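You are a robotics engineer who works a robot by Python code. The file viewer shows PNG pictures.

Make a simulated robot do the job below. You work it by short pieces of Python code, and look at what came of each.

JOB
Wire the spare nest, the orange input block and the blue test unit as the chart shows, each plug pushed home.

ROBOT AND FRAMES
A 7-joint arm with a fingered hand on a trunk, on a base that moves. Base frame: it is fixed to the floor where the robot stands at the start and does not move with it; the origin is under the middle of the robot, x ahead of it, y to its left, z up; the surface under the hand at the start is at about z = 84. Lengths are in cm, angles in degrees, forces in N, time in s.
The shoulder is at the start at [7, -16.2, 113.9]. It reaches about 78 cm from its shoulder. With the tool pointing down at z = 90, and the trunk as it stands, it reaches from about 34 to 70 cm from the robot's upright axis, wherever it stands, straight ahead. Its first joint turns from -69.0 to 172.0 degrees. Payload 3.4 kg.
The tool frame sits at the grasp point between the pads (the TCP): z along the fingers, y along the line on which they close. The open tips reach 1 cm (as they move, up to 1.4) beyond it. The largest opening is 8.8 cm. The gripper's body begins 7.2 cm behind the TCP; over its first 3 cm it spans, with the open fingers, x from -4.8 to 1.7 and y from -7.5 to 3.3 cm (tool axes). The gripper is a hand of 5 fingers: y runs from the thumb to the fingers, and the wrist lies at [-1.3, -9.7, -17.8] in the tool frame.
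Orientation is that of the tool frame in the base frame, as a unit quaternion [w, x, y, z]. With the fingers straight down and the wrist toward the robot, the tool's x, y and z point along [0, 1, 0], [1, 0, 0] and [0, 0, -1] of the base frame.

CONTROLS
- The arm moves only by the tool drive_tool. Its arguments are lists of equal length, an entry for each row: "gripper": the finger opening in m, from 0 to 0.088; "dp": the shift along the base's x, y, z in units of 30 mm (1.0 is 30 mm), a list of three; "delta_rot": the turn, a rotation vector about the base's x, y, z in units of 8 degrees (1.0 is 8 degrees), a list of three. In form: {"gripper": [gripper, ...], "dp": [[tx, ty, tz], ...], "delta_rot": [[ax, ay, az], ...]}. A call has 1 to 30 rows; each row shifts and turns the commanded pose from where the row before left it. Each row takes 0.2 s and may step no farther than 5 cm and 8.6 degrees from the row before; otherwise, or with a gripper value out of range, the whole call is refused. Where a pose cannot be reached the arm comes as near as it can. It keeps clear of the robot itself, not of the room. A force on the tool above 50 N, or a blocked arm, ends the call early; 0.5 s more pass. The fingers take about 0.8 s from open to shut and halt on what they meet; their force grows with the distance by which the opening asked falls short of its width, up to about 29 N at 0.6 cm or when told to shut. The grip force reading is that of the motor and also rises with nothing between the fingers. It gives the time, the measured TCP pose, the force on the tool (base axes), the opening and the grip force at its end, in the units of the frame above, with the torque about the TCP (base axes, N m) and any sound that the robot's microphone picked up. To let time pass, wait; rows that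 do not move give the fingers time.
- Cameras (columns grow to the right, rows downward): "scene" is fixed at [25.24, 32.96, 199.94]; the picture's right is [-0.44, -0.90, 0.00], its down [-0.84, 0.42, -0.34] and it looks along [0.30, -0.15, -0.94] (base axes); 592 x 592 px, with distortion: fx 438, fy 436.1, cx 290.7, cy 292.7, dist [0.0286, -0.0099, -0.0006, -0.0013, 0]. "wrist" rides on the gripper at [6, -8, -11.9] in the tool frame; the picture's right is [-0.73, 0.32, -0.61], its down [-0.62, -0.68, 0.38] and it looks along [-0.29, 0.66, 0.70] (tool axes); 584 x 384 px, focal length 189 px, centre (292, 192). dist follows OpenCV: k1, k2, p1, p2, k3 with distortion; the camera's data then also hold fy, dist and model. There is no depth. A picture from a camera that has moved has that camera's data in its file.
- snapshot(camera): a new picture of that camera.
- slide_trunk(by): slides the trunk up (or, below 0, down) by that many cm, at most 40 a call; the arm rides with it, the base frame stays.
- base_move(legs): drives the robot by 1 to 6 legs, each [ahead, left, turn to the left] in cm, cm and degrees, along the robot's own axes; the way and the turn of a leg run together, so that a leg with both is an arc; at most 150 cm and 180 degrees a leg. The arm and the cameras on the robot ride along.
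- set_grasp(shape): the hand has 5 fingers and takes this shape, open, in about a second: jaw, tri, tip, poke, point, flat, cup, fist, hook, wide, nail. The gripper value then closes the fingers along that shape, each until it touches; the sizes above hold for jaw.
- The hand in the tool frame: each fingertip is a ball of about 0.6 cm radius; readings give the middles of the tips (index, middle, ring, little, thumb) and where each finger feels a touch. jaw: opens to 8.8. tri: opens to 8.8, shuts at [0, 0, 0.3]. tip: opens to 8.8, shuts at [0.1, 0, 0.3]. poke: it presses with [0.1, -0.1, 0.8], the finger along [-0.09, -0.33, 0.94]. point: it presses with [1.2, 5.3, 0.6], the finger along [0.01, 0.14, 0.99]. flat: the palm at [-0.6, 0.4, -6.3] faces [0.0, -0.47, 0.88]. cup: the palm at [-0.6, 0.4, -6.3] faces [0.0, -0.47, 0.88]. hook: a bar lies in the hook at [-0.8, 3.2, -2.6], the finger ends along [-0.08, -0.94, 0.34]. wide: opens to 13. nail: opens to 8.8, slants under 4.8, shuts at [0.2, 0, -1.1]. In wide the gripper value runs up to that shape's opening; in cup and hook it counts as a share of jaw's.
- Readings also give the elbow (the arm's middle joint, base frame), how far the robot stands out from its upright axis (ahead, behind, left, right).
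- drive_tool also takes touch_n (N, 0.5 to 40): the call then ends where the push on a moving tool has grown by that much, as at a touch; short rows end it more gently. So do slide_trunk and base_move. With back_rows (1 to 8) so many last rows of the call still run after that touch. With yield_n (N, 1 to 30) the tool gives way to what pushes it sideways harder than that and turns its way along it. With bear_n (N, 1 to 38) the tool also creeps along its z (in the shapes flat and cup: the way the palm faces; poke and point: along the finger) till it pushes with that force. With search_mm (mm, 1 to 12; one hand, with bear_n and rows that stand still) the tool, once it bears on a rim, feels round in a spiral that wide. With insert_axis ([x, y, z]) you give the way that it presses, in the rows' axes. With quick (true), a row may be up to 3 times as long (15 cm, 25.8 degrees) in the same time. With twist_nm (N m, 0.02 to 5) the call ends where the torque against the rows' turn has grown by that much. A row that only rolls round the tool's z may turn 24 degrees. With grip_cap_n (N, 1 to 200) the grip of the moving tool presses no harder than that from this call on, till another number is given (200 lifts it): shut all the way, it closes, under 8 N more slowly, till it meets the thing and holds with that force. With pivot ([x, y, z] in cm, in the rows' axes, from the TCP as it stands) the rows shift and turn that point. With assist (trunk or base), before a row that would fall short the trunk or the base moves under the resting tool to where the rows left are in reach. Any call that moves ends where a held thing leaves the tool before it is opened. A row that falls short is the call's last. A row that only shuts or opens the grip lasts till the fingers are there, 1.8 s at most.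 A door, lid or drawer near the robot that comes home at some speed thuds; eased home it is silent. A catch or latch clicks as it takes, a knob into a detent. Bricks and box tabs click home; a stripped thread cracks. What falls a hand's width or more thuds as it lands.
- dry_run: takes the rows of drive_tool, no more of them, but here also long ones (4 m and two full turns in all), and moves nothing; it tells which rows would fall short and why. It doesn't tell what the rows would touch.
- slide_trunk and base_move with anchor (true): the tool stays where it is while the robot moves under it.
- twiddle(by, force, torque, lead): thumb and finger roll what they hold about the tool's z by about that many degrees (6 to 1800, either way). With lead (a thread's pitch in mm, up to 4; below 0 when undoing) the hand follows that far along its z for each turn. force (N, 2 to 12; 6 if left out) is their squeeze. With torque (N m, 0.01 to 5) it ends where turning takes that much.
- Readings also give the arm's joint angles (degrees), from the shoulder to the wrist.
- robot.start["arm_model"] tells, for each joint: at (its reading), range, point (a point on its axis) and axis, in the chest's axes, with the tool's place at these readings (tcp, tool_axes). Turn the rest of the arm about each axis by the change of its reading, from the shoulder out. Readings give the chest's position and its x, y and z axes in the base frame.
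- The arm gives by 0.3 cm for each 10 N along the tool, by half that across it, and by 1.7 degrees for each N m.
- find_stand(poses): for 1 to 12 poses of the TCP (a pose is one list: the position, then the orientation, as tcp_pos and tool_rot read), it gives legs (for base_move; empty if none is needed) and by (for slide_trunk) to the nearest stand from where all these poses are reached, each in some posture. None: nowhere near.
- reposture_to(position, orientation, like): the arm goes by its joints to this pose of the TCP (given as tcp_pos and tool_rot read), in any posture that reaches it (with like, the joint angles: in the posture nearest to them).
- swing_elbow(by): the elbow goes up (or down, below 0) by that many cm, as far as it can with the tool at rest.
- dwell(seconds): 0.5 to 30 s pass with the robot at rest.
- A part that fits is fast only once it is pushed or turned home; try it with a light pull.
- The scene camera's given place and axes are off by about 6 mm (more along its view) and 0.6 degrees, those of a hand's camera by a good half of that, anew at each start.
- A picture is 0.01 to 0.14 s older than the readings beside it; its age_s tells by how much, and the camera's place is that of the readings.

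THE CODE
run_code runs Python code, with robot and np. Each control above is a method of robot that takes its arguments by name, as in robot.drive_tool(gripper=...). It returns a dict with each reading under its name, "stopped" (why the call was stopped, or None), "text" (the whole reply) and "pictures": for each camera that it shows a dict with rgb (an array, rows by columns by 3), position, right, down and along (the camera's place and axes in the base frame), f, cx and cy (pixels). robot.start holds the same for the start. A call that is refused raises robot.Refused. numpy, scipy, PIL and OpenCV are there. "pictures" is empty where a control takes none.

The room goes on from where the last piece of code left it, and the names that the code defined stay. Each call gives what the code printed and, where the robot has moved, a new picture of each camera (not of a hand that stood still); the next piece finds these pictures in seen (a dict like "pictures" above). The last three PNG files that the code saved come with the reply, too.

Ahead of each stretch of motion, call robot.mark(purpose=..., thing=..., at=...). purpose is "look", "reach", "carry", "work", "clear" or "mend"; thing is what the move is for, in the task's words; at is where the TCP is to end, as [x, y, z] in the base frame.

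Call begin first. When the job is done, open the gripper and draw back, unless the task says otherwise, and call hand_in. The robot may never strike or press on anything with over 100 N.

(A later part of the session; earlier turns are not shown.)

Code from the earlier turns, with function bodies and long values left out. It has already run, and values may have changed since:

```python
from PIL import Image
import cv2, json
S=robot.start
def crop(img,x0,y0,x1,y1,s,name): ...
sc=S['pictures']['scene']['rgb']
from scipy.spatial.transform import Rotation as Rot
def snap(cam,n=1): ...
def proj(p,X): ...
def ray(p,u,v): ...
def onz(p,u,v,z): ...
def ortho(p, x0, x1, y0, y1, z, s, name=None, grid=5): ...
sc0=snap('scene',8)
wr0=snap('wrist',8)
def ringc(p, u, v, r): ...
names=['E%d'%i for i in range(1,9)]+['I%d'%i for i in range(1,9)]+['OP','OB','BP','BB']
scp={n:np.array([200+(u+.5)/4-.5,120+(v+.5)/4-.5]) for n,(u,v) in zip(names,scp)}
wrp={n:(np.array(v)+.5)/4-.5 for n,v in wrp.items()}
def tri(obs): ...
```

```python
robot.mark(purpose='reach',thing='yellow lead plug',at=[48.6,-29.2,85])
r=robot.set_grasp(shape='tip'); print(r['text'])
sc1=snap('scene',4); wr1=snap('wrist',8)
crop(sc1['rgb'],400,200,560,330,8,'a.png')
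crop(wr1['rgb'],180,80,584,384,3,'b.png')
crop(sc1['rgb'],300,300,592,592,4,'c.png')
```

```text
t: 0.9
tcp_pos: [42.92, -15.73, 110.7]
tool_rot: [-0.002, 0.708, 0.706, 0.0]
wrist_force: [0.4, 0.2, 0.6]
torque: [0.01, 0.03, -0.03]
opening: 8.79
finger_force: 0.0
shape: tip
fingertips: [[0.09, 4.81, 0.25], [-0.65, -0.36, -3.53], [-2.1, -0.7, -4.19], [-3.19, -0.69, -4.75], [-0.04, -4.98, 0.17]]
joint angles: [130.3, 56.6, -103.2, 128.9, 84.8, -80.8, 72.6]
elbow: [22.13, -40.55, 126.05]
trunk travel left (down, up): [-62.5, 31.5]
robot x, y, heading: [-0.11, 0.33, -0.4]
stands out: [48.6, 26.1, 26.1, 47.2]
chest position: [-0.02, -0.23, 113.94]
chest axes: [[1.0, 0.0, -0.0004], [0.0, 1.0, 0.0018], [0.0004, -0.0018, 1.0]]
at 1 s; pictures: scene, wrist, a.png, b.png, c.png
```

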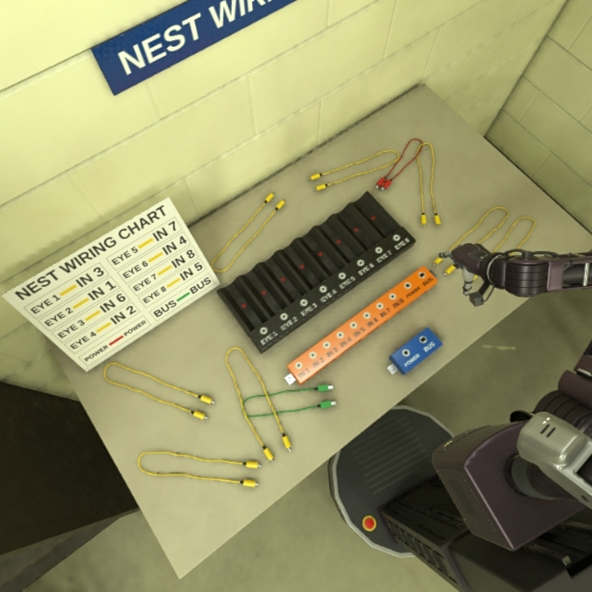

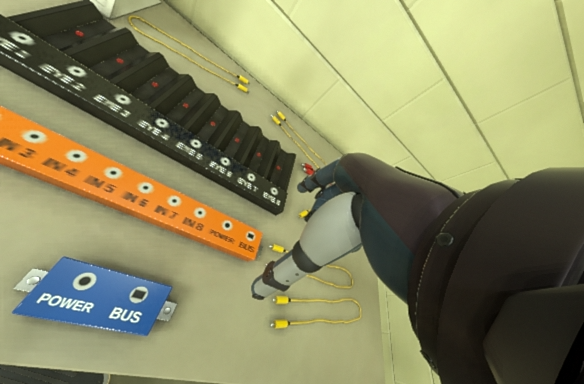

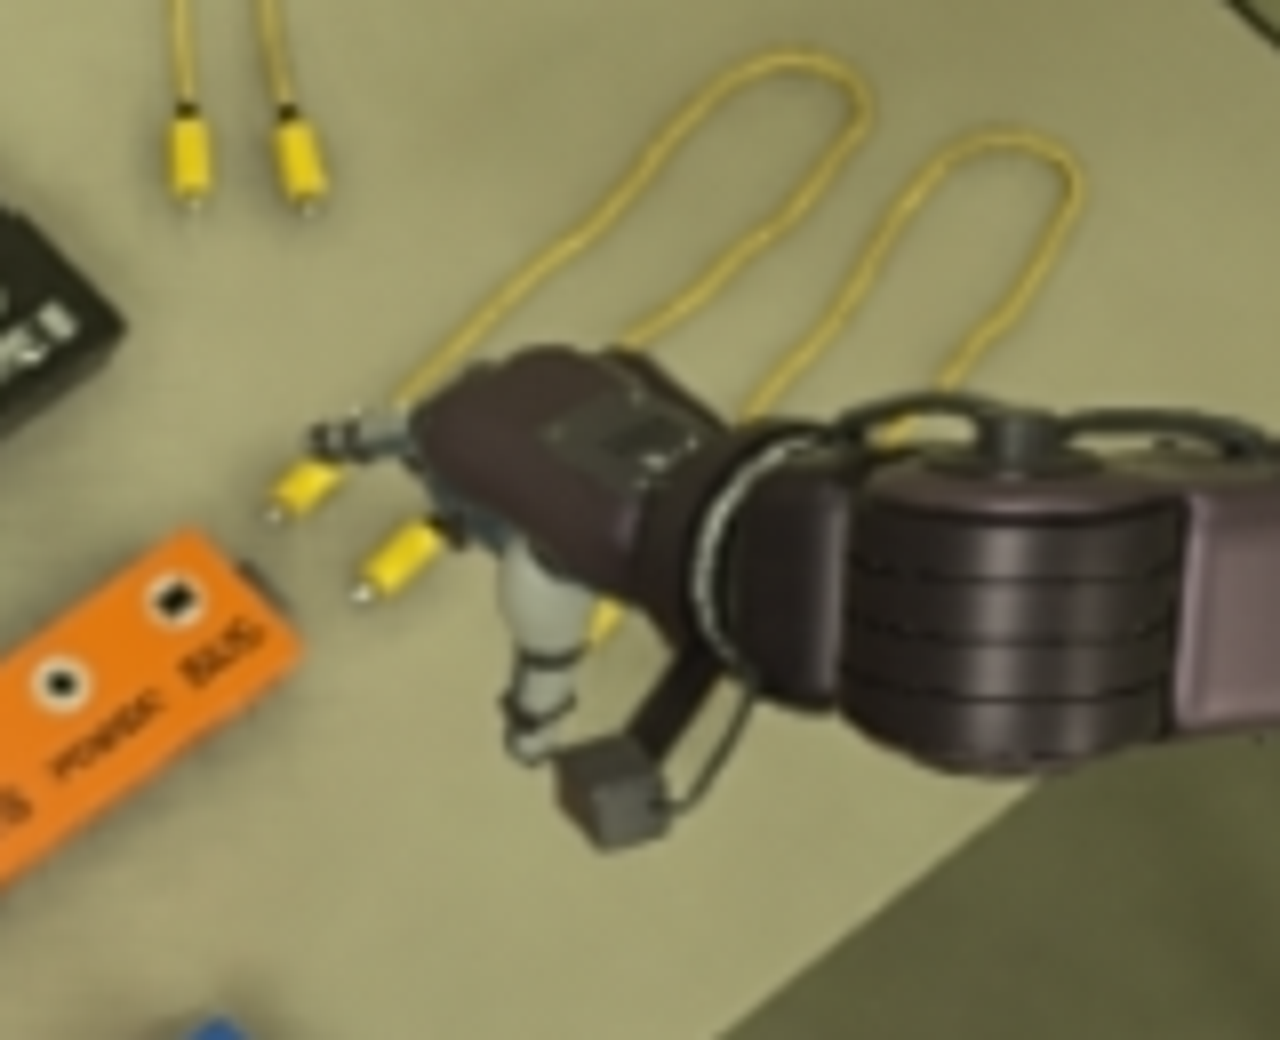

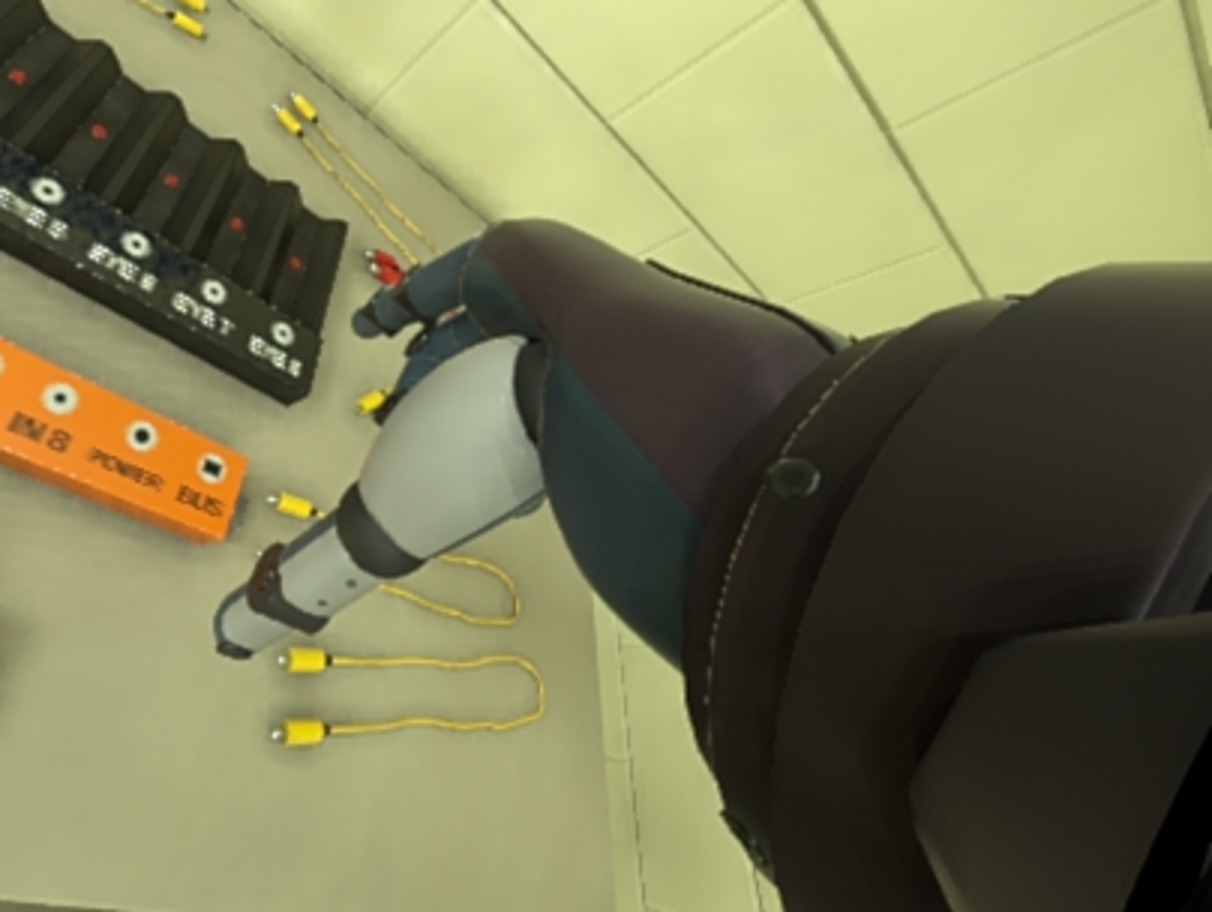

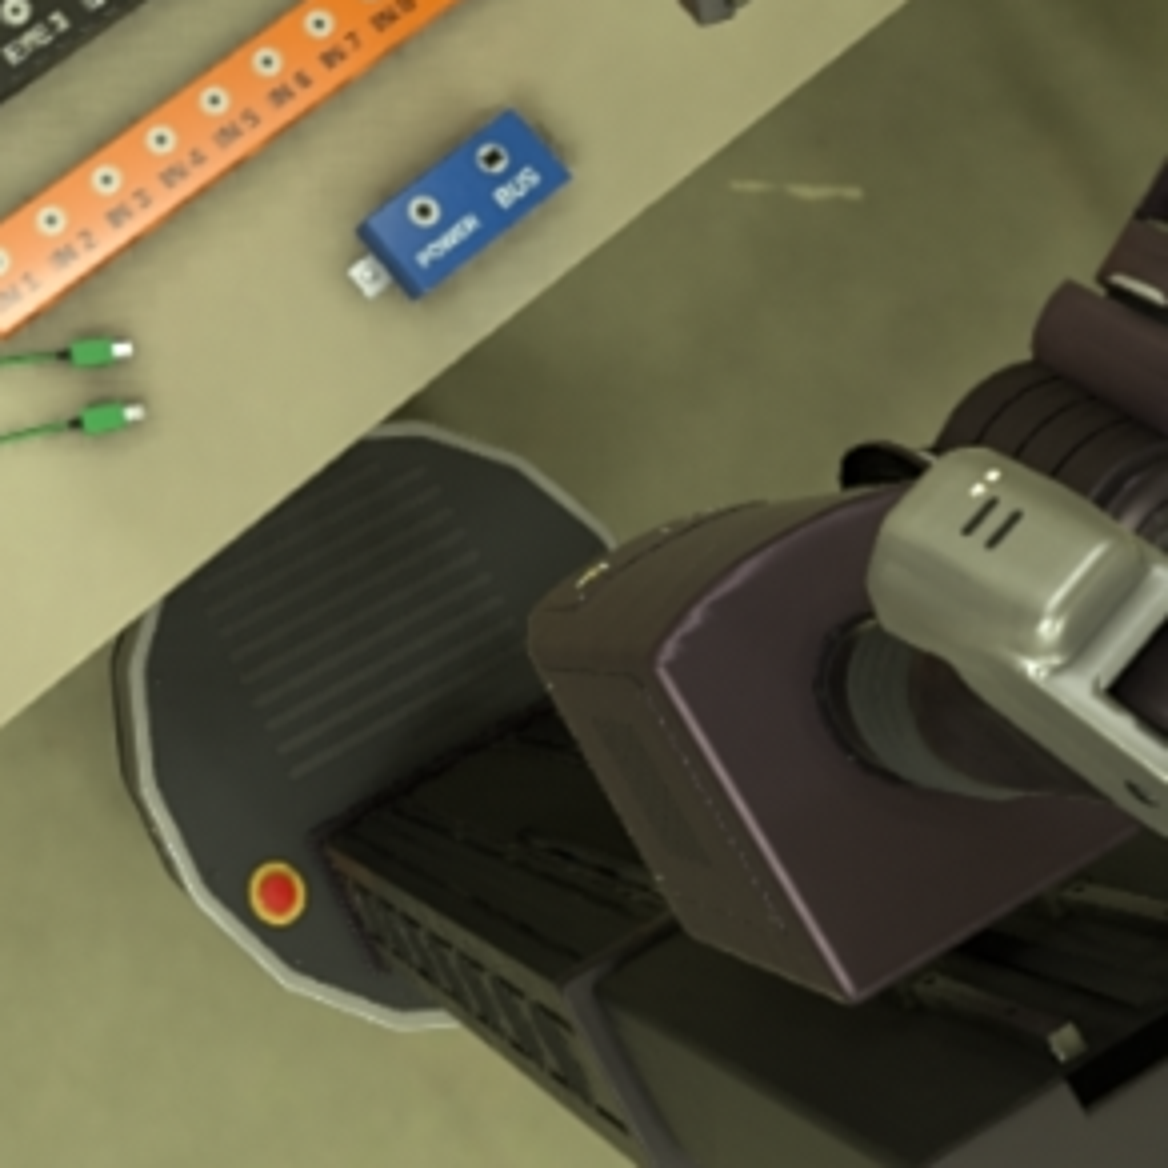

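```python
AM=S['arm_model']; q0=np.array(AM['at']); QR=np.array(AM['range']); PT=np.array(AM['point']); AX=np.array(AM['axis']); AX/=np.linalg.norm(AX,axis=1)[:,None]
T0=np.array(AM['tcp']); R0=np.array(AM['tool_axes']).T; R0=Rot.from_matrix(R0).as_matrix()
def rodr(a,th):
    K=np.array([[0,-a[2],a[1]],[a[2],0,-a[0]],[-a[1],a[0],0]]); return np.eye(3)+np.sin(th)*K+(1-np.cos(th))*K@K
def Rz(d): return rodr([0,0,1.],np.radians(d))
def fk(q):
    R=np.eye(3); t=np.zeros(3); pts=[]; axs=[]
    for i in range(7):
        pts.append(R@PT[i]+t); axs.append(R@AX[i])
        Ri=rodr(AX[i],np.radians(q[i]-q0[i])); ti=PT[i]-Ri@PT[i]
        t=R@ti+t; R=R@Ri
    return R@T0+t,R@R0,np.array(pts),np.array(axs)
def q2R(q): return Rot.from_quat([q[1],q[2],q[3],q[0]]).as_matrix()
def R2q(R):
    x,y,z,w=Rot.from_matrix(R).as_quat(); return [float(w),float(x),float(y),float(z)]
p,R,pts,axs=fk(q0); print(p,pts)
print('upper',np.linalg.norm(pts[3]-pts[1]),'fore',np.linalg.norm(pts[5]-pts[3]), 'wrist in tool',R.T@(pts[5]-p))
for q in ([0,0,0,2,0,0,0],[90,0,0,2,0,0,0],[90,0,0,90,0,0,0],[90,90,0,2,0,0,0]):
    p,R,pts,axs=fk(np.array(q,float)); print(q,p,pts[3],pts[5],np.linalg.norm(pts[5]-pts[1]))
print(r.keys())
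# robot body in the scene picture
for nm,(u,v),zs in [('chest top front-left',(660/4+300,660/4+300),(118,121,124)),('chest low front-left',(530/4+300,635/4+300),(95,100,105,110)),('chest top rear-left',(850/4+300,1000/4+300),(118,121,124)),('chest low rear-left',(690/4+300,935/4+300),(95,100,105)),('column foot front-left',(320/4+300,835/4+300),(15,20,25,30))]:
    print(nm,[onz(sc0,u,v,z) for z in zs])
for nm,(u,v) in [('fl',(181,578)),('br',(425,83)),('r',(592,262)),('front',(400,402))]: print(nm,onz(sc0,u,v,84))
print('floor corner',onz(sc0,484,136,0),onz(sc0,592,240,0))
```

```text
[ 42.81 -15.33  -3.01] [[  6.95  -9.31   0.02]
 [  6.95 -15.96   0.03]
 [ 10.84 -23.7    3.35]
 [ 22.09 -40.21  12.09]
 [ 27.19 -33.24  13.92]
 [ 33.11 -16.53  14.78]
 [ 36.43 -16.54  10.39]]
upper 31.027821386620108 fore 26.25678769385166 wrist in tool [ -1.26  -9.69 -17.79]
[0, 0, 0, 2, 0, 0, 0] [  5.62 -14.85 -77.18] [  9.81 -16.02 -30.86] [  7.88 -16.06 -57.05] 57.08899273600195
[90, 0, 0, 2, 0, 0, 0] [ 84.16 -14.71  -1.3 ] [ 37.84 -15.96   2.89] [ 64.03 -15.96   0.96] 57.08899273600196
[90, 0, 0, 90, 0, 0, 0] [ 43.65 -14.62  49.03] [ 37.84 -15.96   2.89] [ 40.69 -15.91  29.  ] 44.46791927472612
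[90, 90, 0, 2, 0, 0, 0] [  8.2  -93.18  -1.19] [  6.94 -46.85   2.94] [  6.95 -73.04   1.04] 57.08899273600196
dict_keys(['stopped', 'text', 't', 'tcp_pos', 'tool_rot', 'wrist_force', 'torque', 'opening', 'finger_force', 'shape', 'fingertips', 'joint angles', 'elbow', 'trunk travel left (down, up)', 'robot x, y, heading', 'stands out', 'chest position', 'chest axes', 'pictures'])
chest top front-left [array([  9.65,   6.98, 118.  ]), array([ 10.22,   7.93, 121.  ]), array([ 10.79,   8.88, 124.  ])]
chest low front-left [array([ 9.52,  5.43, 95.  ]), array([ 10.27,   6.74, 100.  ]), array([ 11.02,   8.06, 105.  ]), array([ 11.77,   9.37, 110.  ])]
chest top rear-left [array([ -4.43,   7.38, 118.  ]), array([ -3.35,   8.31, 121.  ]), array([ -2.26,   9.25, 124.  ])]
chest low rear-left [array([-6.65,  5.93, 95.  ]), array([ -5.13,   7.22, 100.  ]), array([ -3.61,   8.51, 105.  ])]
column foot front-left [array([-8.65, 11.92, 15.  ]), array([-7.73, 12.48, 20.  ]), array([-6.82, 13.05, 25.  ]), array([-5.9 , 13.62, 30.  ])]
fl [11.87 67.13 84.  ]
br [109.9  -59.46  84.  ]
r [ 32.64 -66.83  84.  ]
front [23.1  2.6 84. ]
floor corner [ 124.8 -135.5    0. ] [  47.6  -146.95   -0.  ]
at 1 s; pictures: none, as the robot has not moved
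```

```python
pz,Rzero,ptz,axz=fk(np.zeros(7)); print(axz,ptz,pz,Rzero)
SH=ptz[1]; WT=np.array([-1.26,-9.69,-17.79])
def rv(a,th): # batch rotation about fixed axis
    return Rot.from_rotvec(np.outer(np.atleast_1d(th),a)).as_matrix()
def dec3(Rs,a1,a2,a3,sign):
    # R = Rot(a1,t1) Rot(a2,t2) Rot(a3,t3), a2 perpendicular to a1 and a3
    v=Rs@a3; c=np.clip(v@a1,-1,1); A=a3@a1; B=np.cross(a2,a3)@a1; ph=np.arctan2(B,A)
    t2=ph+sign*np.arccos(np.clip(c/np.hypot(A,B),-1,1))
    R2=rv(a2,t2); u=R2@a3
    t1=np.arctan2(np.cross(u,v)@a1,(u*v).sum(1)-(u@a1)*(v@a1))
    R3=np.transpose(rv(a1,t1)@R2,(0,2,1))@Rs; w=R3@a2
    t3=np.arctan2(np.cross(a2,w)@a3,w@a2)
    return np.degrees((np.stack([t1,t2,t3],1)+np.pi)%(2*np.pi)-np.pi)
q4s=np.linspace(-8,150,400); W4=np.array([rodr(axz[3],np.radians(a))@(ptz[5]-ptz[3])+ptz[3]-SH for a in q4s]); D4=np.linalg.norm(W4,axis=1); i0=D4.argmax(); print(q4s[i0],D4.max(),np.interp(144,q4s,D4))
SW=np.radians(np.arange(0,360,4.))
def ik_all(P,R,stand):
    # stand=(x,y,heading,chest z) -> arrays q, margin, elbow(world)
    Rb=Rz(stand[2]); o=np.array([stand[0],stand[1],stand[3]])
    Pc=Rb.T@(np.asarray(P)-o); Rc=Rb.T@R; W=Pc+Rc@WT-SH; d=np.linalg.norm(W)
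    if d>=D4[i0] or d<D4[-1]: return None
    q4=np.interp(d,D4[i0:][::-1],q4s[i0:][::-1]); R4=rodr(axz[3],np.radians(q4)); w0=R4@(ptz[5]-ptz[3])+ptz[3]-SH
    a=np.cross(w0,W); ang=np.arctan2(np.linalg.norm(a),w0@W); Ra=rodr(a/np.linalg.norm(a),ang)
    Rs=rv(W/d,SW)@Ra; Rw=np.transpose(Rs@R4,(0,2,1))@Rc@Rzero.T
    E=(Rs@(ptz[3]-SH)+SH); out=[];Es=[]
    for s1 in(1,-1):
        a=dec3(Rs,axz[0],axz[1],axz[2],s1)
        for s2 in(1,-1):
            b=dec3(Rw,axz[4],axz[5],axz[6],s2); out.append(np.c_[a,np.full(len(a),q4),b]); Es.append(E)
    q=np.vstack(out); E=np.vstack(Es); m=np.minimum(q-QR[:,0],QR[:,1]-q).min(1)
    return q,m,E@Rb.T+o,E
def ik(P,R,stand,ez=98,branch=None):
    o=ik_all(P,R,stand)
    if o is None: return -99,None,None
    q,m,E,Ec=o; m=m.copy(); m[(E[:,2]<ez)|(q[:,1]<-5)|((Ec[:,1]>-15)&(Ec[:,0]<22))]=-90
    if branch is not None: m[np.sign(q[:,5])!=branch]=-90
    i=m.argmax(); return m[i],q[i],E[i]
UP=np.array([0,0,1.])
def hd(d): return np.array([np.cos(np.radians(d)),np.sin(np.radians(d)),0])
def pose(kind,h,t):
    # fingers lean toward heading h by t; kind a: little finger side low, kind b: index side low
    s,c=np.sin(np.radians(t)),np.cos(np.radians(t)); z=s*hd(h)-c*UP; x=c*hd(h)+s*UP
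    if kind=='b': x=-x
    return np.c_[x,np.cross(z,x),z]
print(ik(S['tcp_pos'],q2R(S['tool_rot']),(0,0,0,113.9)))
plugs={'L1':((25,44),-125),'L2':((44.5,48.5),-138),'L3':((27,36),180),'G':((33,19.5),-108),'L4':((91.5,5.6),-62),'L5':((91.6,-9.2),90),'R':((82,-27),112),'L6':((65,-33),155),'L7':((50.5,-28.5),103),'L8':((42,-34.6),112)}
TH=10.0
def st(along,dep,head,cz): # table coordinates: along the front edge (left +), dep = distance of the robot axis in front of the edge
    p=np.array([23.5,0,0])+along*hd(TH+90)-dep*hd(TH); return (p[0],p[1],head,cz)
for n,(xy,h) in plugs.items():
    for kind,t in(('a',40),('b',50)):
        print(n,kind)
        for dep in (35,23,12,2):
            print('  dep',dep,' '.join('%4d'%max(ik([*xy,84.7],pose(kind,h,t),st(al,dep,10,cz))[0] for cz in(114,125)) for al in range(-50,81,10)))
```

```text
[[ 0. -1.  0.]
 [-1. -0. -0.]
 [ 0. -0. -1.]
 [-0. -1.  0.]
 [ 0. -0. -1.]
 [ 0. -1.  0.]
 [ 0. -0. -1.]] [[  6.95  -9.31   0.02]
 [  6.95 -15.96   0.03]
 [  6.95 -15.98  -9.24]
 [  9.81 -16.02 -30.86]
 [  6.96 -16.04 -39.22]
 [  6.97 -16.06 -56.96]
 [  6.98 -16.08 -62.47]] [  4.01 -14.85 -77.01] [[-0.   0.8 -0.6]
 [ 1.  -0.  -0. ]
 [-0.  -0.6 -0.8]]
11.403508771929822 57.284910421523726 23.487054931939316
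(np.float64(15.16709369427491), array([ -25.41,  130.76,   45.56,  128.83,  -89.74,   61.48, -107.25]), array([ 18.06, -38.  , 132.74]))
L1 a
  dep 35  -99  -99  -99  -99  -99  -99  -99  -99  -99  -99  -25  -21  -24  -99
  dep 23  -99  -99  -99  -99  -99  -99  -99  -99  -90    5    6    4    0    2
  dep 12  -99  -99  -99  -99  -99  -99  -99  -90    2   21   18   13    9   14
  dep 2  -99  -99  -99  -99  -99  -99  -90  -90    5   25   22   19   13   17
L1 b
  dep 35  -99  -99  -99  -99  -99  -99  -99  -99  -99  -90  -33   -7   -5   -2
  dep 23  -99  -99  -99  -99  -99  -99  -99  -99  -90  -90  -29   -4   -8   -3
  dep 12  -99  -99  -99  -99  -99  -99  -99  -99  -90  -90  -33   -7  -11   -7
  dep 2  -99  -99  -99  -99  -99  -99  -99  -99  -90  -90  -41  -17  -14    0
L2 a
  dep 35  -99  -99  -99  -99  -99  -99  -99  -99  -99  -99  -99  -99  -99  -99
  dep 23  -99  -99  -99  -99  -99  -99  -99  -99  -99  -99  -99  -99  -99  -99
  dep 12  -99  -99  -99  -99  -99  -99  -99  -99  -99  -14   -7   -9  -15  -29
  dep 2  -99  -99  -99  -99  -99  -99  -99  -99   -3   14   12    8    3   -1
L2 b
  dep 35  -99  -99  -99  -99  -99  -99  -99  -99  -99  -99  -99  -99  -99  -99
  dep 23  -99  -99  -99  -99  -99  -99  -99  -99  -99  -99  -99  -24  -10   -6
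  dep 12  -99  -99  -99  -99  -99  -99  -99  -99  -99  -90  -35   -8   -5   -3
  dep 2  -99  -99  -99  -99  -99  -99  -99  -99  -90  -90  -27   -3   -6   -3
L3 a
  dep 35  -99  -99  -99  -99  -99  -99  -99   20   20   14    5  -10  -99  -99
  dep 23  -99  -99  -99  -99  -99  -90   19   37   35   33   24   12   -4  -32
  dep 12  -99  -99  -99  -99  -99  -90   22   39   36   33   34   22   12   -6
  dep 2  -99  -99  -99  -99  -90  -90   22   32   21   18   23   31   23    5
L3 b
  dep 35  -99  -99  -99  -99  -99  -99  -99  -99  -99  -99  -26  -16  -13  -99
  dep 23  -99  -99  -99  -99  -99  -99  -99  -99  -42  -11   -6   -6    0   20
  dep 12  -99  -99  -99  -99  -99  -99  -99  -90  -15    5    1    0    1   20
  dep 2  -99  -99  -99  -99  -99  -99  -90  -90   -6   13    7    0    3   22
G a
  dep 35  -99  -99  -99  -99  -99  -99  -99  -99  -99  -99  -99  -99  -99  -99
  dep 23  -99  -99  -99  -99  -99  -99  -90   -7   -2   -2    0    4   -4  -99
  dep 12  -99  -99  -99  -99  -99  -90   -8   12   10    5    2   18   20   10
  dep 2  -99  -99  -99  -99  -90  -90    4   21   15    9    5   18   31   27
G b
  dep 35  -99  -99  -99  -99  -99  -99  -99  -90  -10   -3    0    5   31   33
  dep 23  -99  -99  -99  -99  -99  -99  -90  -46  -15   -7   -9    1   14   33
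  dep 12  -99  -99  -99  -99  -99  -90  -90  -56  -27   -9  -14    0   16   30
  dep 2  -99  -99  -99  -99  -99  -90  -90  -90  -40  -11    7   15   27   38
L4 a
  dep 35  -99  -99  -99  -99  -99  -99  -99  -99  -99  -99  -99  -99  -99  -99
  dep 23  -99  -99  -99  -99  -99  -99  -99  -99  -99  -99  -99  -99  -99  -99
  dep 12  -99  -99  -99  -99  -99  -99  -99  -99  -99  -99  -99  -99  -99  -99
  dep 2  -99  -99  -99  -99  -99  -99  -99  -99  -99  -99  -99  -99  -99  -99
L4 b
  dep 35  -99  -99  -99  -99  -99  -99  -99  -99  -99  -99  -99  -99  -99  -99
  dep 23  -99  -99  -99  -99  -99  -99  -99  -99  -99  -99  -99  -99  -99  -99
  dep 12  -99  -99  -99  -99  -99  -99  -99  -99  -99  -99  -99  -99  -99  -99
  dep 2  -99  -99  -99  -99  -99   19   23   29   40   25  -99  -99  -99  -99
L5 a
  dep 35  -99  -99  -99  -99  -99  -99  -99  -99  -99  -99  -99  -99  -99  -99
  dep 23  -99  -99  -99  -99  -99  -99  -99  -99  -99  -99  -99  -99  -99  -99
  dep 12  -99  -99  -99  -99  -99  -99  -99  -99  -99  -99  -99  -99  -99  -99
  dep 2  -99  -90   31   46   57   49  -99  -99  -99  -99  -99  -99  -99  -99
L5 b
  dep 35  -99  -99  -99  -99  -99  -99  -99  -99  -99  -99  -99  -99  -99  -99
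  dep 23  -99  -99  -99  -99  -99  -99  -99  -99  -99  -99  -99  -99  -99  -99
  dep 12  -99  -99  -99  -99  -99  -99  -99  -99  -99  -99  -99  -99  -99  -99
  dep 2  -99  -99  -99  -99  -99  -99  -99  -99  -99  -99  -99  -99  -99  -99
R a
  dep 35  -99  -99  -99  -99  -99  -99  -99  -99  -99  -99  -99  -99  -99  -99
  dep 23  -99  -99  -99  -99  -99  -99  -99  -99  -99  -99  -99  -99  -99  -99
  dep 12   24   40   44   33  -99  -99  -99  -99  -99  -99  -99  -99  -99  -99
  dep 2   41   54   60   47   35   16  -99  -99  -99  -99  -99  -99  -99  -99
R b
  dep 35  -99  -99  -99  -99  -99  -99  -99  -99  -99  -99  -99  -99  -99  -99
  dep 23  -99  -99  -99  -99  -99  -99  -99  -99  -99  -99  -99  -99  -99  -99
  dep 12  -99  -99  -99  -99  -99  -99  -99  -99  -99  -99  -99  -99  -99  -99
  dep 2  -99  -99  -99  -99  -99  -99  -99  -99  -99  -99  -99  -99  -99  -99
L6 a
  dep 35  -99  -99  -99  -99  -99  -99  -99  -99  -99  -99  -99  -99  -99  -99
  dep 23  -99  -99  -99  -99  -99  -99  -99  -99  -99  -99  -99  -99  -99  -99
  dep 12   37   36   29   16   -4  -99  -99  -99  -99  -99  -99  -99  -99  -99
  dep 2   47   46   39   29   12   -8  -99  -99  -99  -99  -99  -99  -99  -99
L6 b
  dep 35  -99  -99  -99  -99  -99  -99  -99  -99  -99  -99  -99  -99  -99  -99
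  dep 23  -99  -99  -99  -99  -99  -99  -99  -99  -99  -99  -99  -99  -99  -99
  dep 12  -99  -99  -99  -99  -99  -99  -99  -99  -99  -99  -99  -99  -99  -99
  dep 2  -90  -16  -12  -12   -7  -12  -99  -99  -99  -99  -99  -99  -99  -99
L7 a
  dep 35   32   49   56   61   48   32  -99  -99  -99  -99  -99  -99  -99  -99
  dep 23   36   43   39   43   53   50   30  -99  -99  -99  -99  -99  -99  -99
  dep 12   23   25   21   25   35   53   34    6  -99  -99  -99  -99  -99  -99
  dep 2    7   15   11   15   26   33   32    8  -99  -99  -99  -99  -99  -99
L7 b
  dep 35  -99  -99  -99  -99  -99  -99  -99  -99  -99  -99  -99  -99  -99  -99
  dep 23    3    6    2   -6  -19  -99  -99  -99  -99  -99  -99  -99  -99  -99
  dep 12   30   28   21   13    2  -10  -33  -99  -99  -99  -99  -99  -99  -99
  dep 2   35   36   31   23   12    5   -9  -99  -99  -99  -99  -99  -99  -99
L8 a
  dep 35   43   50   51   53   47   29  -99  -99  -99  -99  -99  -99  -99  -99
  dep 23   34   27   27   35   49   37   12  -99  -99  -99  -99  -99  -99  -99
  dep 12   21   14   14   22   37   37   14  -99  -99  -99  -99  -99  -99  -99
  dep 2   17   10   10   18   24   30   10  -99  -99  -99  -99  -99  -99  -99
L8 b
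  dep 35  -99  -14  -18  -29  -99  -99  -99  -99  -99  -99  -99  -99  -99  -99
  dep 23   19   16    9    1   -8  -22  -99  -99  -99  -99  -99  -99  -99  -99
  dep 12   34   27   22   14    4    0  -17  -99  -99  -99  -99  -99  -99  -99
  dep 2   36   27   24   20   18   13    0  -99  -99  -99  -99  -99  -99  -99
at 1 s; pictures: none, as the robot has not moved
```

```python
def RT(chi,tau):
    y=hd(chi); z=np.sin(np.radians(tau))*hd(chi+90)-np.cos(np.radians(tau))*UP
    return np.c_[np.cross(y,z),y,z]
def chitau(R):
    chi=np.degrees(np.arctan2(R[1,1],R[0,1])); return chi,np.degrees(np.arctan2(R[:,2]@hd(chi+90),-R[2,2]))
SOCK={n:onz(sc0,*scp[n],86.7) for n in names}
for n in names: print(n,SOCK[n],end='; ')
print()
def tab(n,tau,stand,chis=range(-100,181,20),branch=None):
    return ' '.join('%4d'%ik(SOCK[n]+[0,0,2],RT(c,tau),stand,branch=branch)[0] for c in chis)
print('      ',' '.join('%4d'%c for c in range(-100,181,20)))
for stand in [(0,0,0,114),st(-10,12,10,114),st(-5,3,10,114),st(-5,3,10,125)]:
    print(np.array(stand))
    for n in ['E8','E7','E5','E3','OB','I8','I5','BP']:
        print(n,'b  ',tab(n,-48,stand))
```

```text
E1 [55.3  26.23 86.7 ]; E2 [56.46 19.66 86.7 ]; E3 [57.62 13.07 86.7 ]; E4 [58.79  6.53 86.7 ]; E5 [59.95 -0.07 86.7 ]; E6 [61.1  -6.61 86.7 ]; E7 [ 62.28 -13.2   86.7 ]; E8 [ 63.42 -19.74  86.7 ]; I1 [42.79 22.05 86.7 ]; I2 [43.59 17.55 86.7 ]; I3 [44.4  13.03 86.7 ]; I4 [45.21  8.52 86.7 ]; I5 [46.    4.02 86.7 ]; I6 [46.81 -0.49 86.7 ]; I7 [47.63 -4.98 86.7 ]; I8 [48.43 -9.5  86.7 ]; OP [ 49.38 -14.88  86.7 ]; OB [ 50.31 -20.05  86.7 ]; BP [33.41 -4.57 86.7 ]; BB [ 34.44 -10.46  86.7 ]; 
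       -100  -80  -60  -40  -20    0   20   40   60   80  100  120  140  160  180
[  0   0   0 114]
E8 b    -99  -99  -99  -99    2    9   16   28   48   58   46   16  -99  -99  -99
E7 b    -99  -99  -99  -99   -4    6   11   22   40   51   54   31  -99  -99  -99
E5 b    -99  -99  -99  -99  -99  -90    4   15   27   45   54   47   21  -99  -99
E3 b    -99  -99  -99  -99  -99  -99  -90  -90   20   33   39   39   32  -99  -99
OB b    -99  -23  -12   -5   -2   -2    0   10   17   24   36   37   15   -7  -33
I8 b    -99  -49  -32  -21  -12   -4    0    1   12   15   24   36   32   11   -9
I5 b    -99  -99  -99  -90  -90  -90  -28   -9    6   16   20   29   42   29    6
BP b    -13  -21  -29  -35  -41  -43  -42  -35  -99  -99  -99    1   12   24   20
[ 13.42 -11.93  10.   114.  ]
E8 b    -99  -28  -17   -7   -3   -1   -2   -1   10   13   21   33   33   13   -6
E7 b    -99  -90  -35  -24  -15   -6    0    0    4   12   18   28   41   22    1
E5 b    -99  -99  -99  -99  -90  -90  -33  -13    3   14   21   28   40   36   13
E3 b    -99  -99  -99  -99  -99  -99  -90  -90  -90   10   29   39   41   36   16
OB b    -10   -8   -6   -6   -6  -13  -16  -99  -99  -99   -4    5   17   27   13
I8 b    -13  -22  -30  -35  -40  -41  -39  -33  -27  -99  -99    0    9   21   27
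I5 b    -90  -90  -90  -90  -90  -90  -90  -90  -41  -19    3    6   14   25   37
BP b      2  -21  -90  -90  -90  -90  -90  -90  -90  -99  -99  -99  -99   -5    4
[ 21.41  -5.44  10.   114.  ]
E8 b    -15  -12   -8   -6   -5   -7  -12  -13   -5    0    9   21   31   14    2
E7 b    -15  -11   -8   -7   -5   -6   -6  -12  -99   -4    2   13   25   24    9
E5 b    -27  -36  -45  -49  -49  -42  -34  -25  -16   -4    0    7   18   30   25
E3 b    -99  -99  -99  -90  -90  -90  -90  -90  -32   -8   13   15   23   36   34
OB b     -4   -3   -3   -2   -5  -99  -99  -99  -99  -99  -99    0    9   17   18
I8 b      1    0   -8  -19  -33  -49  -59  -99  -99  -99  -99  -99   -4    5   14
I5 b     -9  -34  -90  -90  -90  -90  -90  -90  -90  -48  -99  -99   -5    3   14
BP b     16    0  -90  -90  -90  -90  -90  -90   -2  -99  -99  -99  -99  -99  -99
[ 21.41  -5.44  10.   125.  ]
E8 b    -11   -8   -6   -4   -6   -9  -14   12   12   16   24   35   36   19    4
E7 b    -13  -10   -7   -8   -8   -8  -11   -4   11   13   19   28   39   28   13
E5 b    -36  -90  -90  -90  -48  -40  -34  -25   -5   16   17   23   32   42   25
E3 b    -99  -99  -99  -99  -99  -90  -90  -90  -13    5   24   30   38   48   33
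OB b      0   -2   -2   -5   -9  -23    4    1    0    3    9   16   24   32   18
I8 b      2    0   -9  -19  -34  -43  -49    8    3    1    2    6   13   21   29
I5 b    -11  -90  -90  -90  -90  -90  -90  -52  -36   12    7    7   12   19   29
BP b     14   -4  -31  -66  -90  -90  -90   12   14    8    3    0    0    2    7
at 1 s; pictures: none, as the robot has not moved
```

```python
from scipy.interpolate import CubicSpline, PchipInterpolator
R00=RT(0,0)
def E2R(e): return Rot.from_euler('ZYX',[e[0],e[2],e[1]],degrees=True).as_matrix()@R00   # e=(chi,tau,rho)
def R2E(R,near=None):
    a=Rot.from_matrix(R@R00.T).as_euler('ZYX',degrees=True); e=np.array([a[0],a[2],a[1]])
    if near is not None: e[0]+=360*np.round((near-e[0])/360)
    return e
class G: pass
G.r=r; G.P=np.array(r['tcp_pos']); G.R=q2R(r['tool_rot']); G.e=R2E(G.R); G.grip=0.088; G.log=[]
def upd(r,sync=False,show=True):
    G.r=r; G.log.append({k:v for k,v in r.items() if k not in('pictures','text')})
    Pm=np.array(r['tcp_pos']); Rm=q2R(r['tool_rot'])
    if sync or r['stopped']: G.P=Pm; G.R=Rm
    G.e=R2E(G.R,G.e[0])
    if show:
        extra=[l for l in r['text'].split('\n') if l.split(':')[0] not in('t','tcp_pos','tool_rot','wrist_force','torque','opening','finger_force','shape','fingertips','joint angles','elbow','trunk travel left (down, up)','robot x, y, heading','stands out','chest position','chest axes')]
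        print('t',r['t'],'P',Pm,'e',R2E(Rm,G.e[0]),'dP',Pm-G.P,'F',r['wrist_force'],'open',r['opening'],r['finger_force'],'q',np.round(r['joint angles']).astype(int),'elb',round(r['elbow'][2]),'cz',r['chest position'][2],'|',' / '.join(extra))
    return r
def rows(poses,grips):
    P,R=G.P,G.R; dp=[];dr=[]
    for p,Rn in poses:
        dp.append(((p-P)/3).tolist()); dr.append((Rot.from_matrix(Rn@R.T).as_rotvec(degrees=True)/8).tolist()); P,R=p,Rn
    return dict(gripper=[float(g) for g in grips],dp=dp,delta_rot=dr)
def path(vias,step=3.6,ang=7.8,nmin=2,ease=2.0):
    # vias: list of (P,e); smooth curve through them, eased at both ends
    V=np.array([np.r_[G.P,G.e]]+[np.r_[p,(list(e)+[0])[:3]] for p,e in vias],float)
    d=np.array([max(np.linalg.norm(b[:3]-a[:3])/step,np.linalg.norm(b[3:]-a[3:])/ang,1e-3) for a,b in zip(V,V[1:])]); s=np.r_[0,np.cumsum(d)]
    f=PchipInterpolator(s,V) if len(V)>2 else (lambda u: V[0]+np.outer(np.atleast_1d(u)/s[-1],V[1]-V[0]))
    u=np.linspace(0,s[-1],300); X=f(u); Rs=Rot.from_euler('ZYX',X[:,[3,5,4]],degrees=True)
    c=np.r_[0,np.cumsum(np.maximum(np.linalg.norm(np.diff(X[:,:3],axis=0),axis=1)/step,np.degrees((Rs[1:]*Rs[:-1].inv()).magnitude())/ang)+1e-9)]
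    n=nmin
    while True:
        k=np.arange(n)+.5; w=np.minimum(1,np.minimum(k+.25,n-k+.25)/(ease+.25))
        if w.sum()>=c[-1]: break
        n+=1
    X=f(np.interp(np.cumsum(w)/w.sum()*c[-1],c,u))
    return [(x[:3],E2R(x[3:])) for x in X]
def gr(poses,grip):
    n=len(poses)
    if grip is None: return [G.grip]*n
    if np.isscalar(grip): return [grip]*n
    return grip
def dry(poses,grip=None):
    if len(poses)>30: poses=[poses[i] for i in np.unique(np.round(np.linspace(0,len(poses)-1,30)).astype(int))]
    o=robot.dry_run(**rows(poses,gr(poses,grip))); return o
def drive(poses,grip=None,show=True,**kw):
    g=gr(poses,grip); n=len(poses); k=int(np.ceil(n/30)); cuts=np.round(np.linspace(0,n,k+1)).astype(int)
    for a,b in zip(cuts,cuts[1:]):
        r=robot.drive_tool(**rows(poses[a:b],g[a:b]),**kw); G.P,G.R=poses[b-1]; G.grip=g[b-1]
        upd(r,sync=any(x in kw for x in('bear_n','yield_n')),show=show)
        if r['stopped']: print('STOPPED:',r['stopped']); break
    return r
def Pm(): return np.array(G.r['tcp_pos'])
def Rm(): return q2R(G.r['tool_rot'])
VIEWS=[]
def view(n=6,keep=True):
    p=snap('wrist',n); p['P']=Pm(); p['R']=Rm(); p['tips']=np.array(G.r['fingertips']); p['t']=G.r['t']
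    if keep: VIEWS.append(p)
    return p
wr0['P']=np.array(S['tcp_pos']); wr0['R']=q2R(S['tool_rot']); VIEWS.append(wr0)
def campose(p): return np.asarray(p['position']),np.c_[p['right'],p['down'],p['along']]
for p,P,R in((wr0,wr0['P'],wr0['R']),(wr1,Pm(),Rm())):
    c,C=campose(p); print(R.T@(c-P),(R.T@C).T.round(4).tolist())
e=(13,42,0); Pg=np.array([52.8,-27.7,84.7]); Ppre=Pg-6*E2R(e)[:,2]
ps=path([(Ppre,e)]); print(len(ps),Ppre); o=dry(ps,0.028); print(o)
```

```text
[  5.81  -8.12 -11.94] [[-0.7257, 0.3238, -0.6071], [-0.6241, -0.6813, 0.3825], [-0.2897, 0.6565, 0.6964]]
[  5.83  -8.14 -11.9 ] [[-0.7246, 0.3222, -0.6093], [-0.6248, -0.6804, 0.3831], [-0.2911, 0.6582, 0.6942]]
10 [ 53.7  -31.61  89.16]
{'stopped': None, 'text': 'every row is in reach\nfingertips at the last pose, as now bent (base frame): [[58.4, -30.2, 89.2], [54.0, -34.3, 91.4], [53.9, -35.9, 91.0], [54.2, -36.9, 90.7], [48.8, -32.5, 89.2]]', 'every row is in reach': '', 'fingertips at the last pose, as now bent (base frame)': [[58.4, -30.2, 89.2], [54.0, -34.3, 91.4], [53.9, -35.9, 91.0], [54.2, -36.9, 90.7], [48.8, -32.5, 89.2]], 'pictures': {}}
at 1 s; pictures: scene, wrist
```

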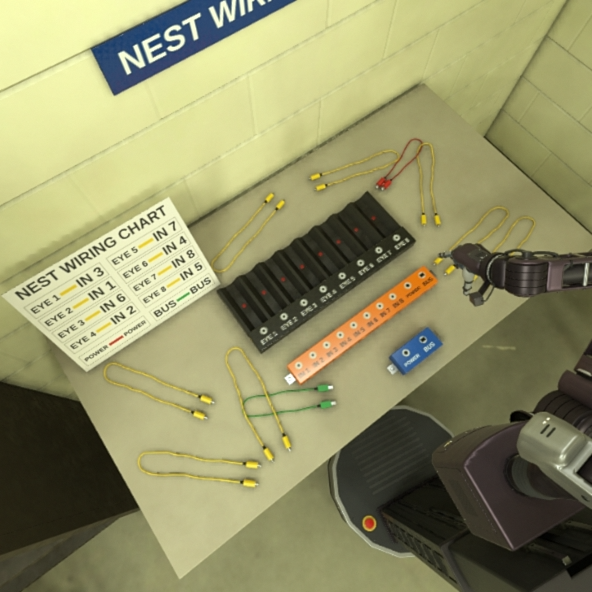

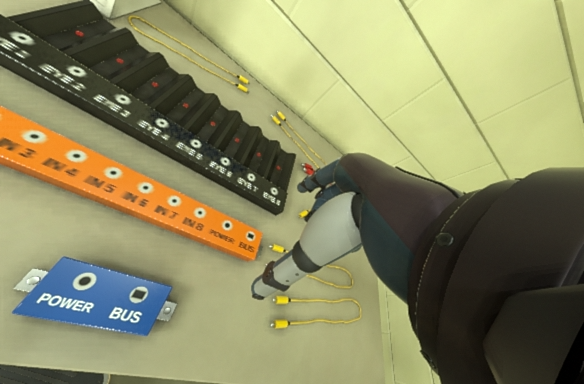

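```python
robot.mark(purpose='reach',thing='yellow lead, plug for EYE 7',at=Pg.tolist())
r=drive(ps,np.r_[np.linspace(0.078,0.028,6),[0.028]*4]); print(r['fingertips'])
w=view(8); c,C=campose(w); print(Rm().T@(c-Pm()),(Rm().T@C).T.round(4).tolist())
sc=snap('scene',3)
crop(w['rgb'],140,100,400,340,5,'a.png')
crop(sc['rgb'],400,200,560,330,8,'b.png')
```

```text
t 3.5 P [ 53.66 -31.68  89.2 ] e [12.82 41.94 -0.13] dP [-0.04 -0.07  0.04] F [0.7, -1.1, 0.1] open 2.87 0.0 q [ 78  64 -99  64 153 -51 -31] elb 110 cz 114.11 | joints allow a turn about the tool's z of: [110.0, -30.0]
[[0.03, 1.97, 0.31], [-0.67, -0.24, -4.05], [-2.07, -0.58, -4.6], [-3.16, -0.72, -5.18], [-0.01, -2.14, 0.27]]
[  5.95  -7.99 -11.95] [[-0.7246, 0.3266, -0.6068], [-0.6258, -0.6803, 0.3814], [-0.2883, 0.6562, 0.6973]]
at 4 s; pictures: scene, wrist, a.png, b.png
```

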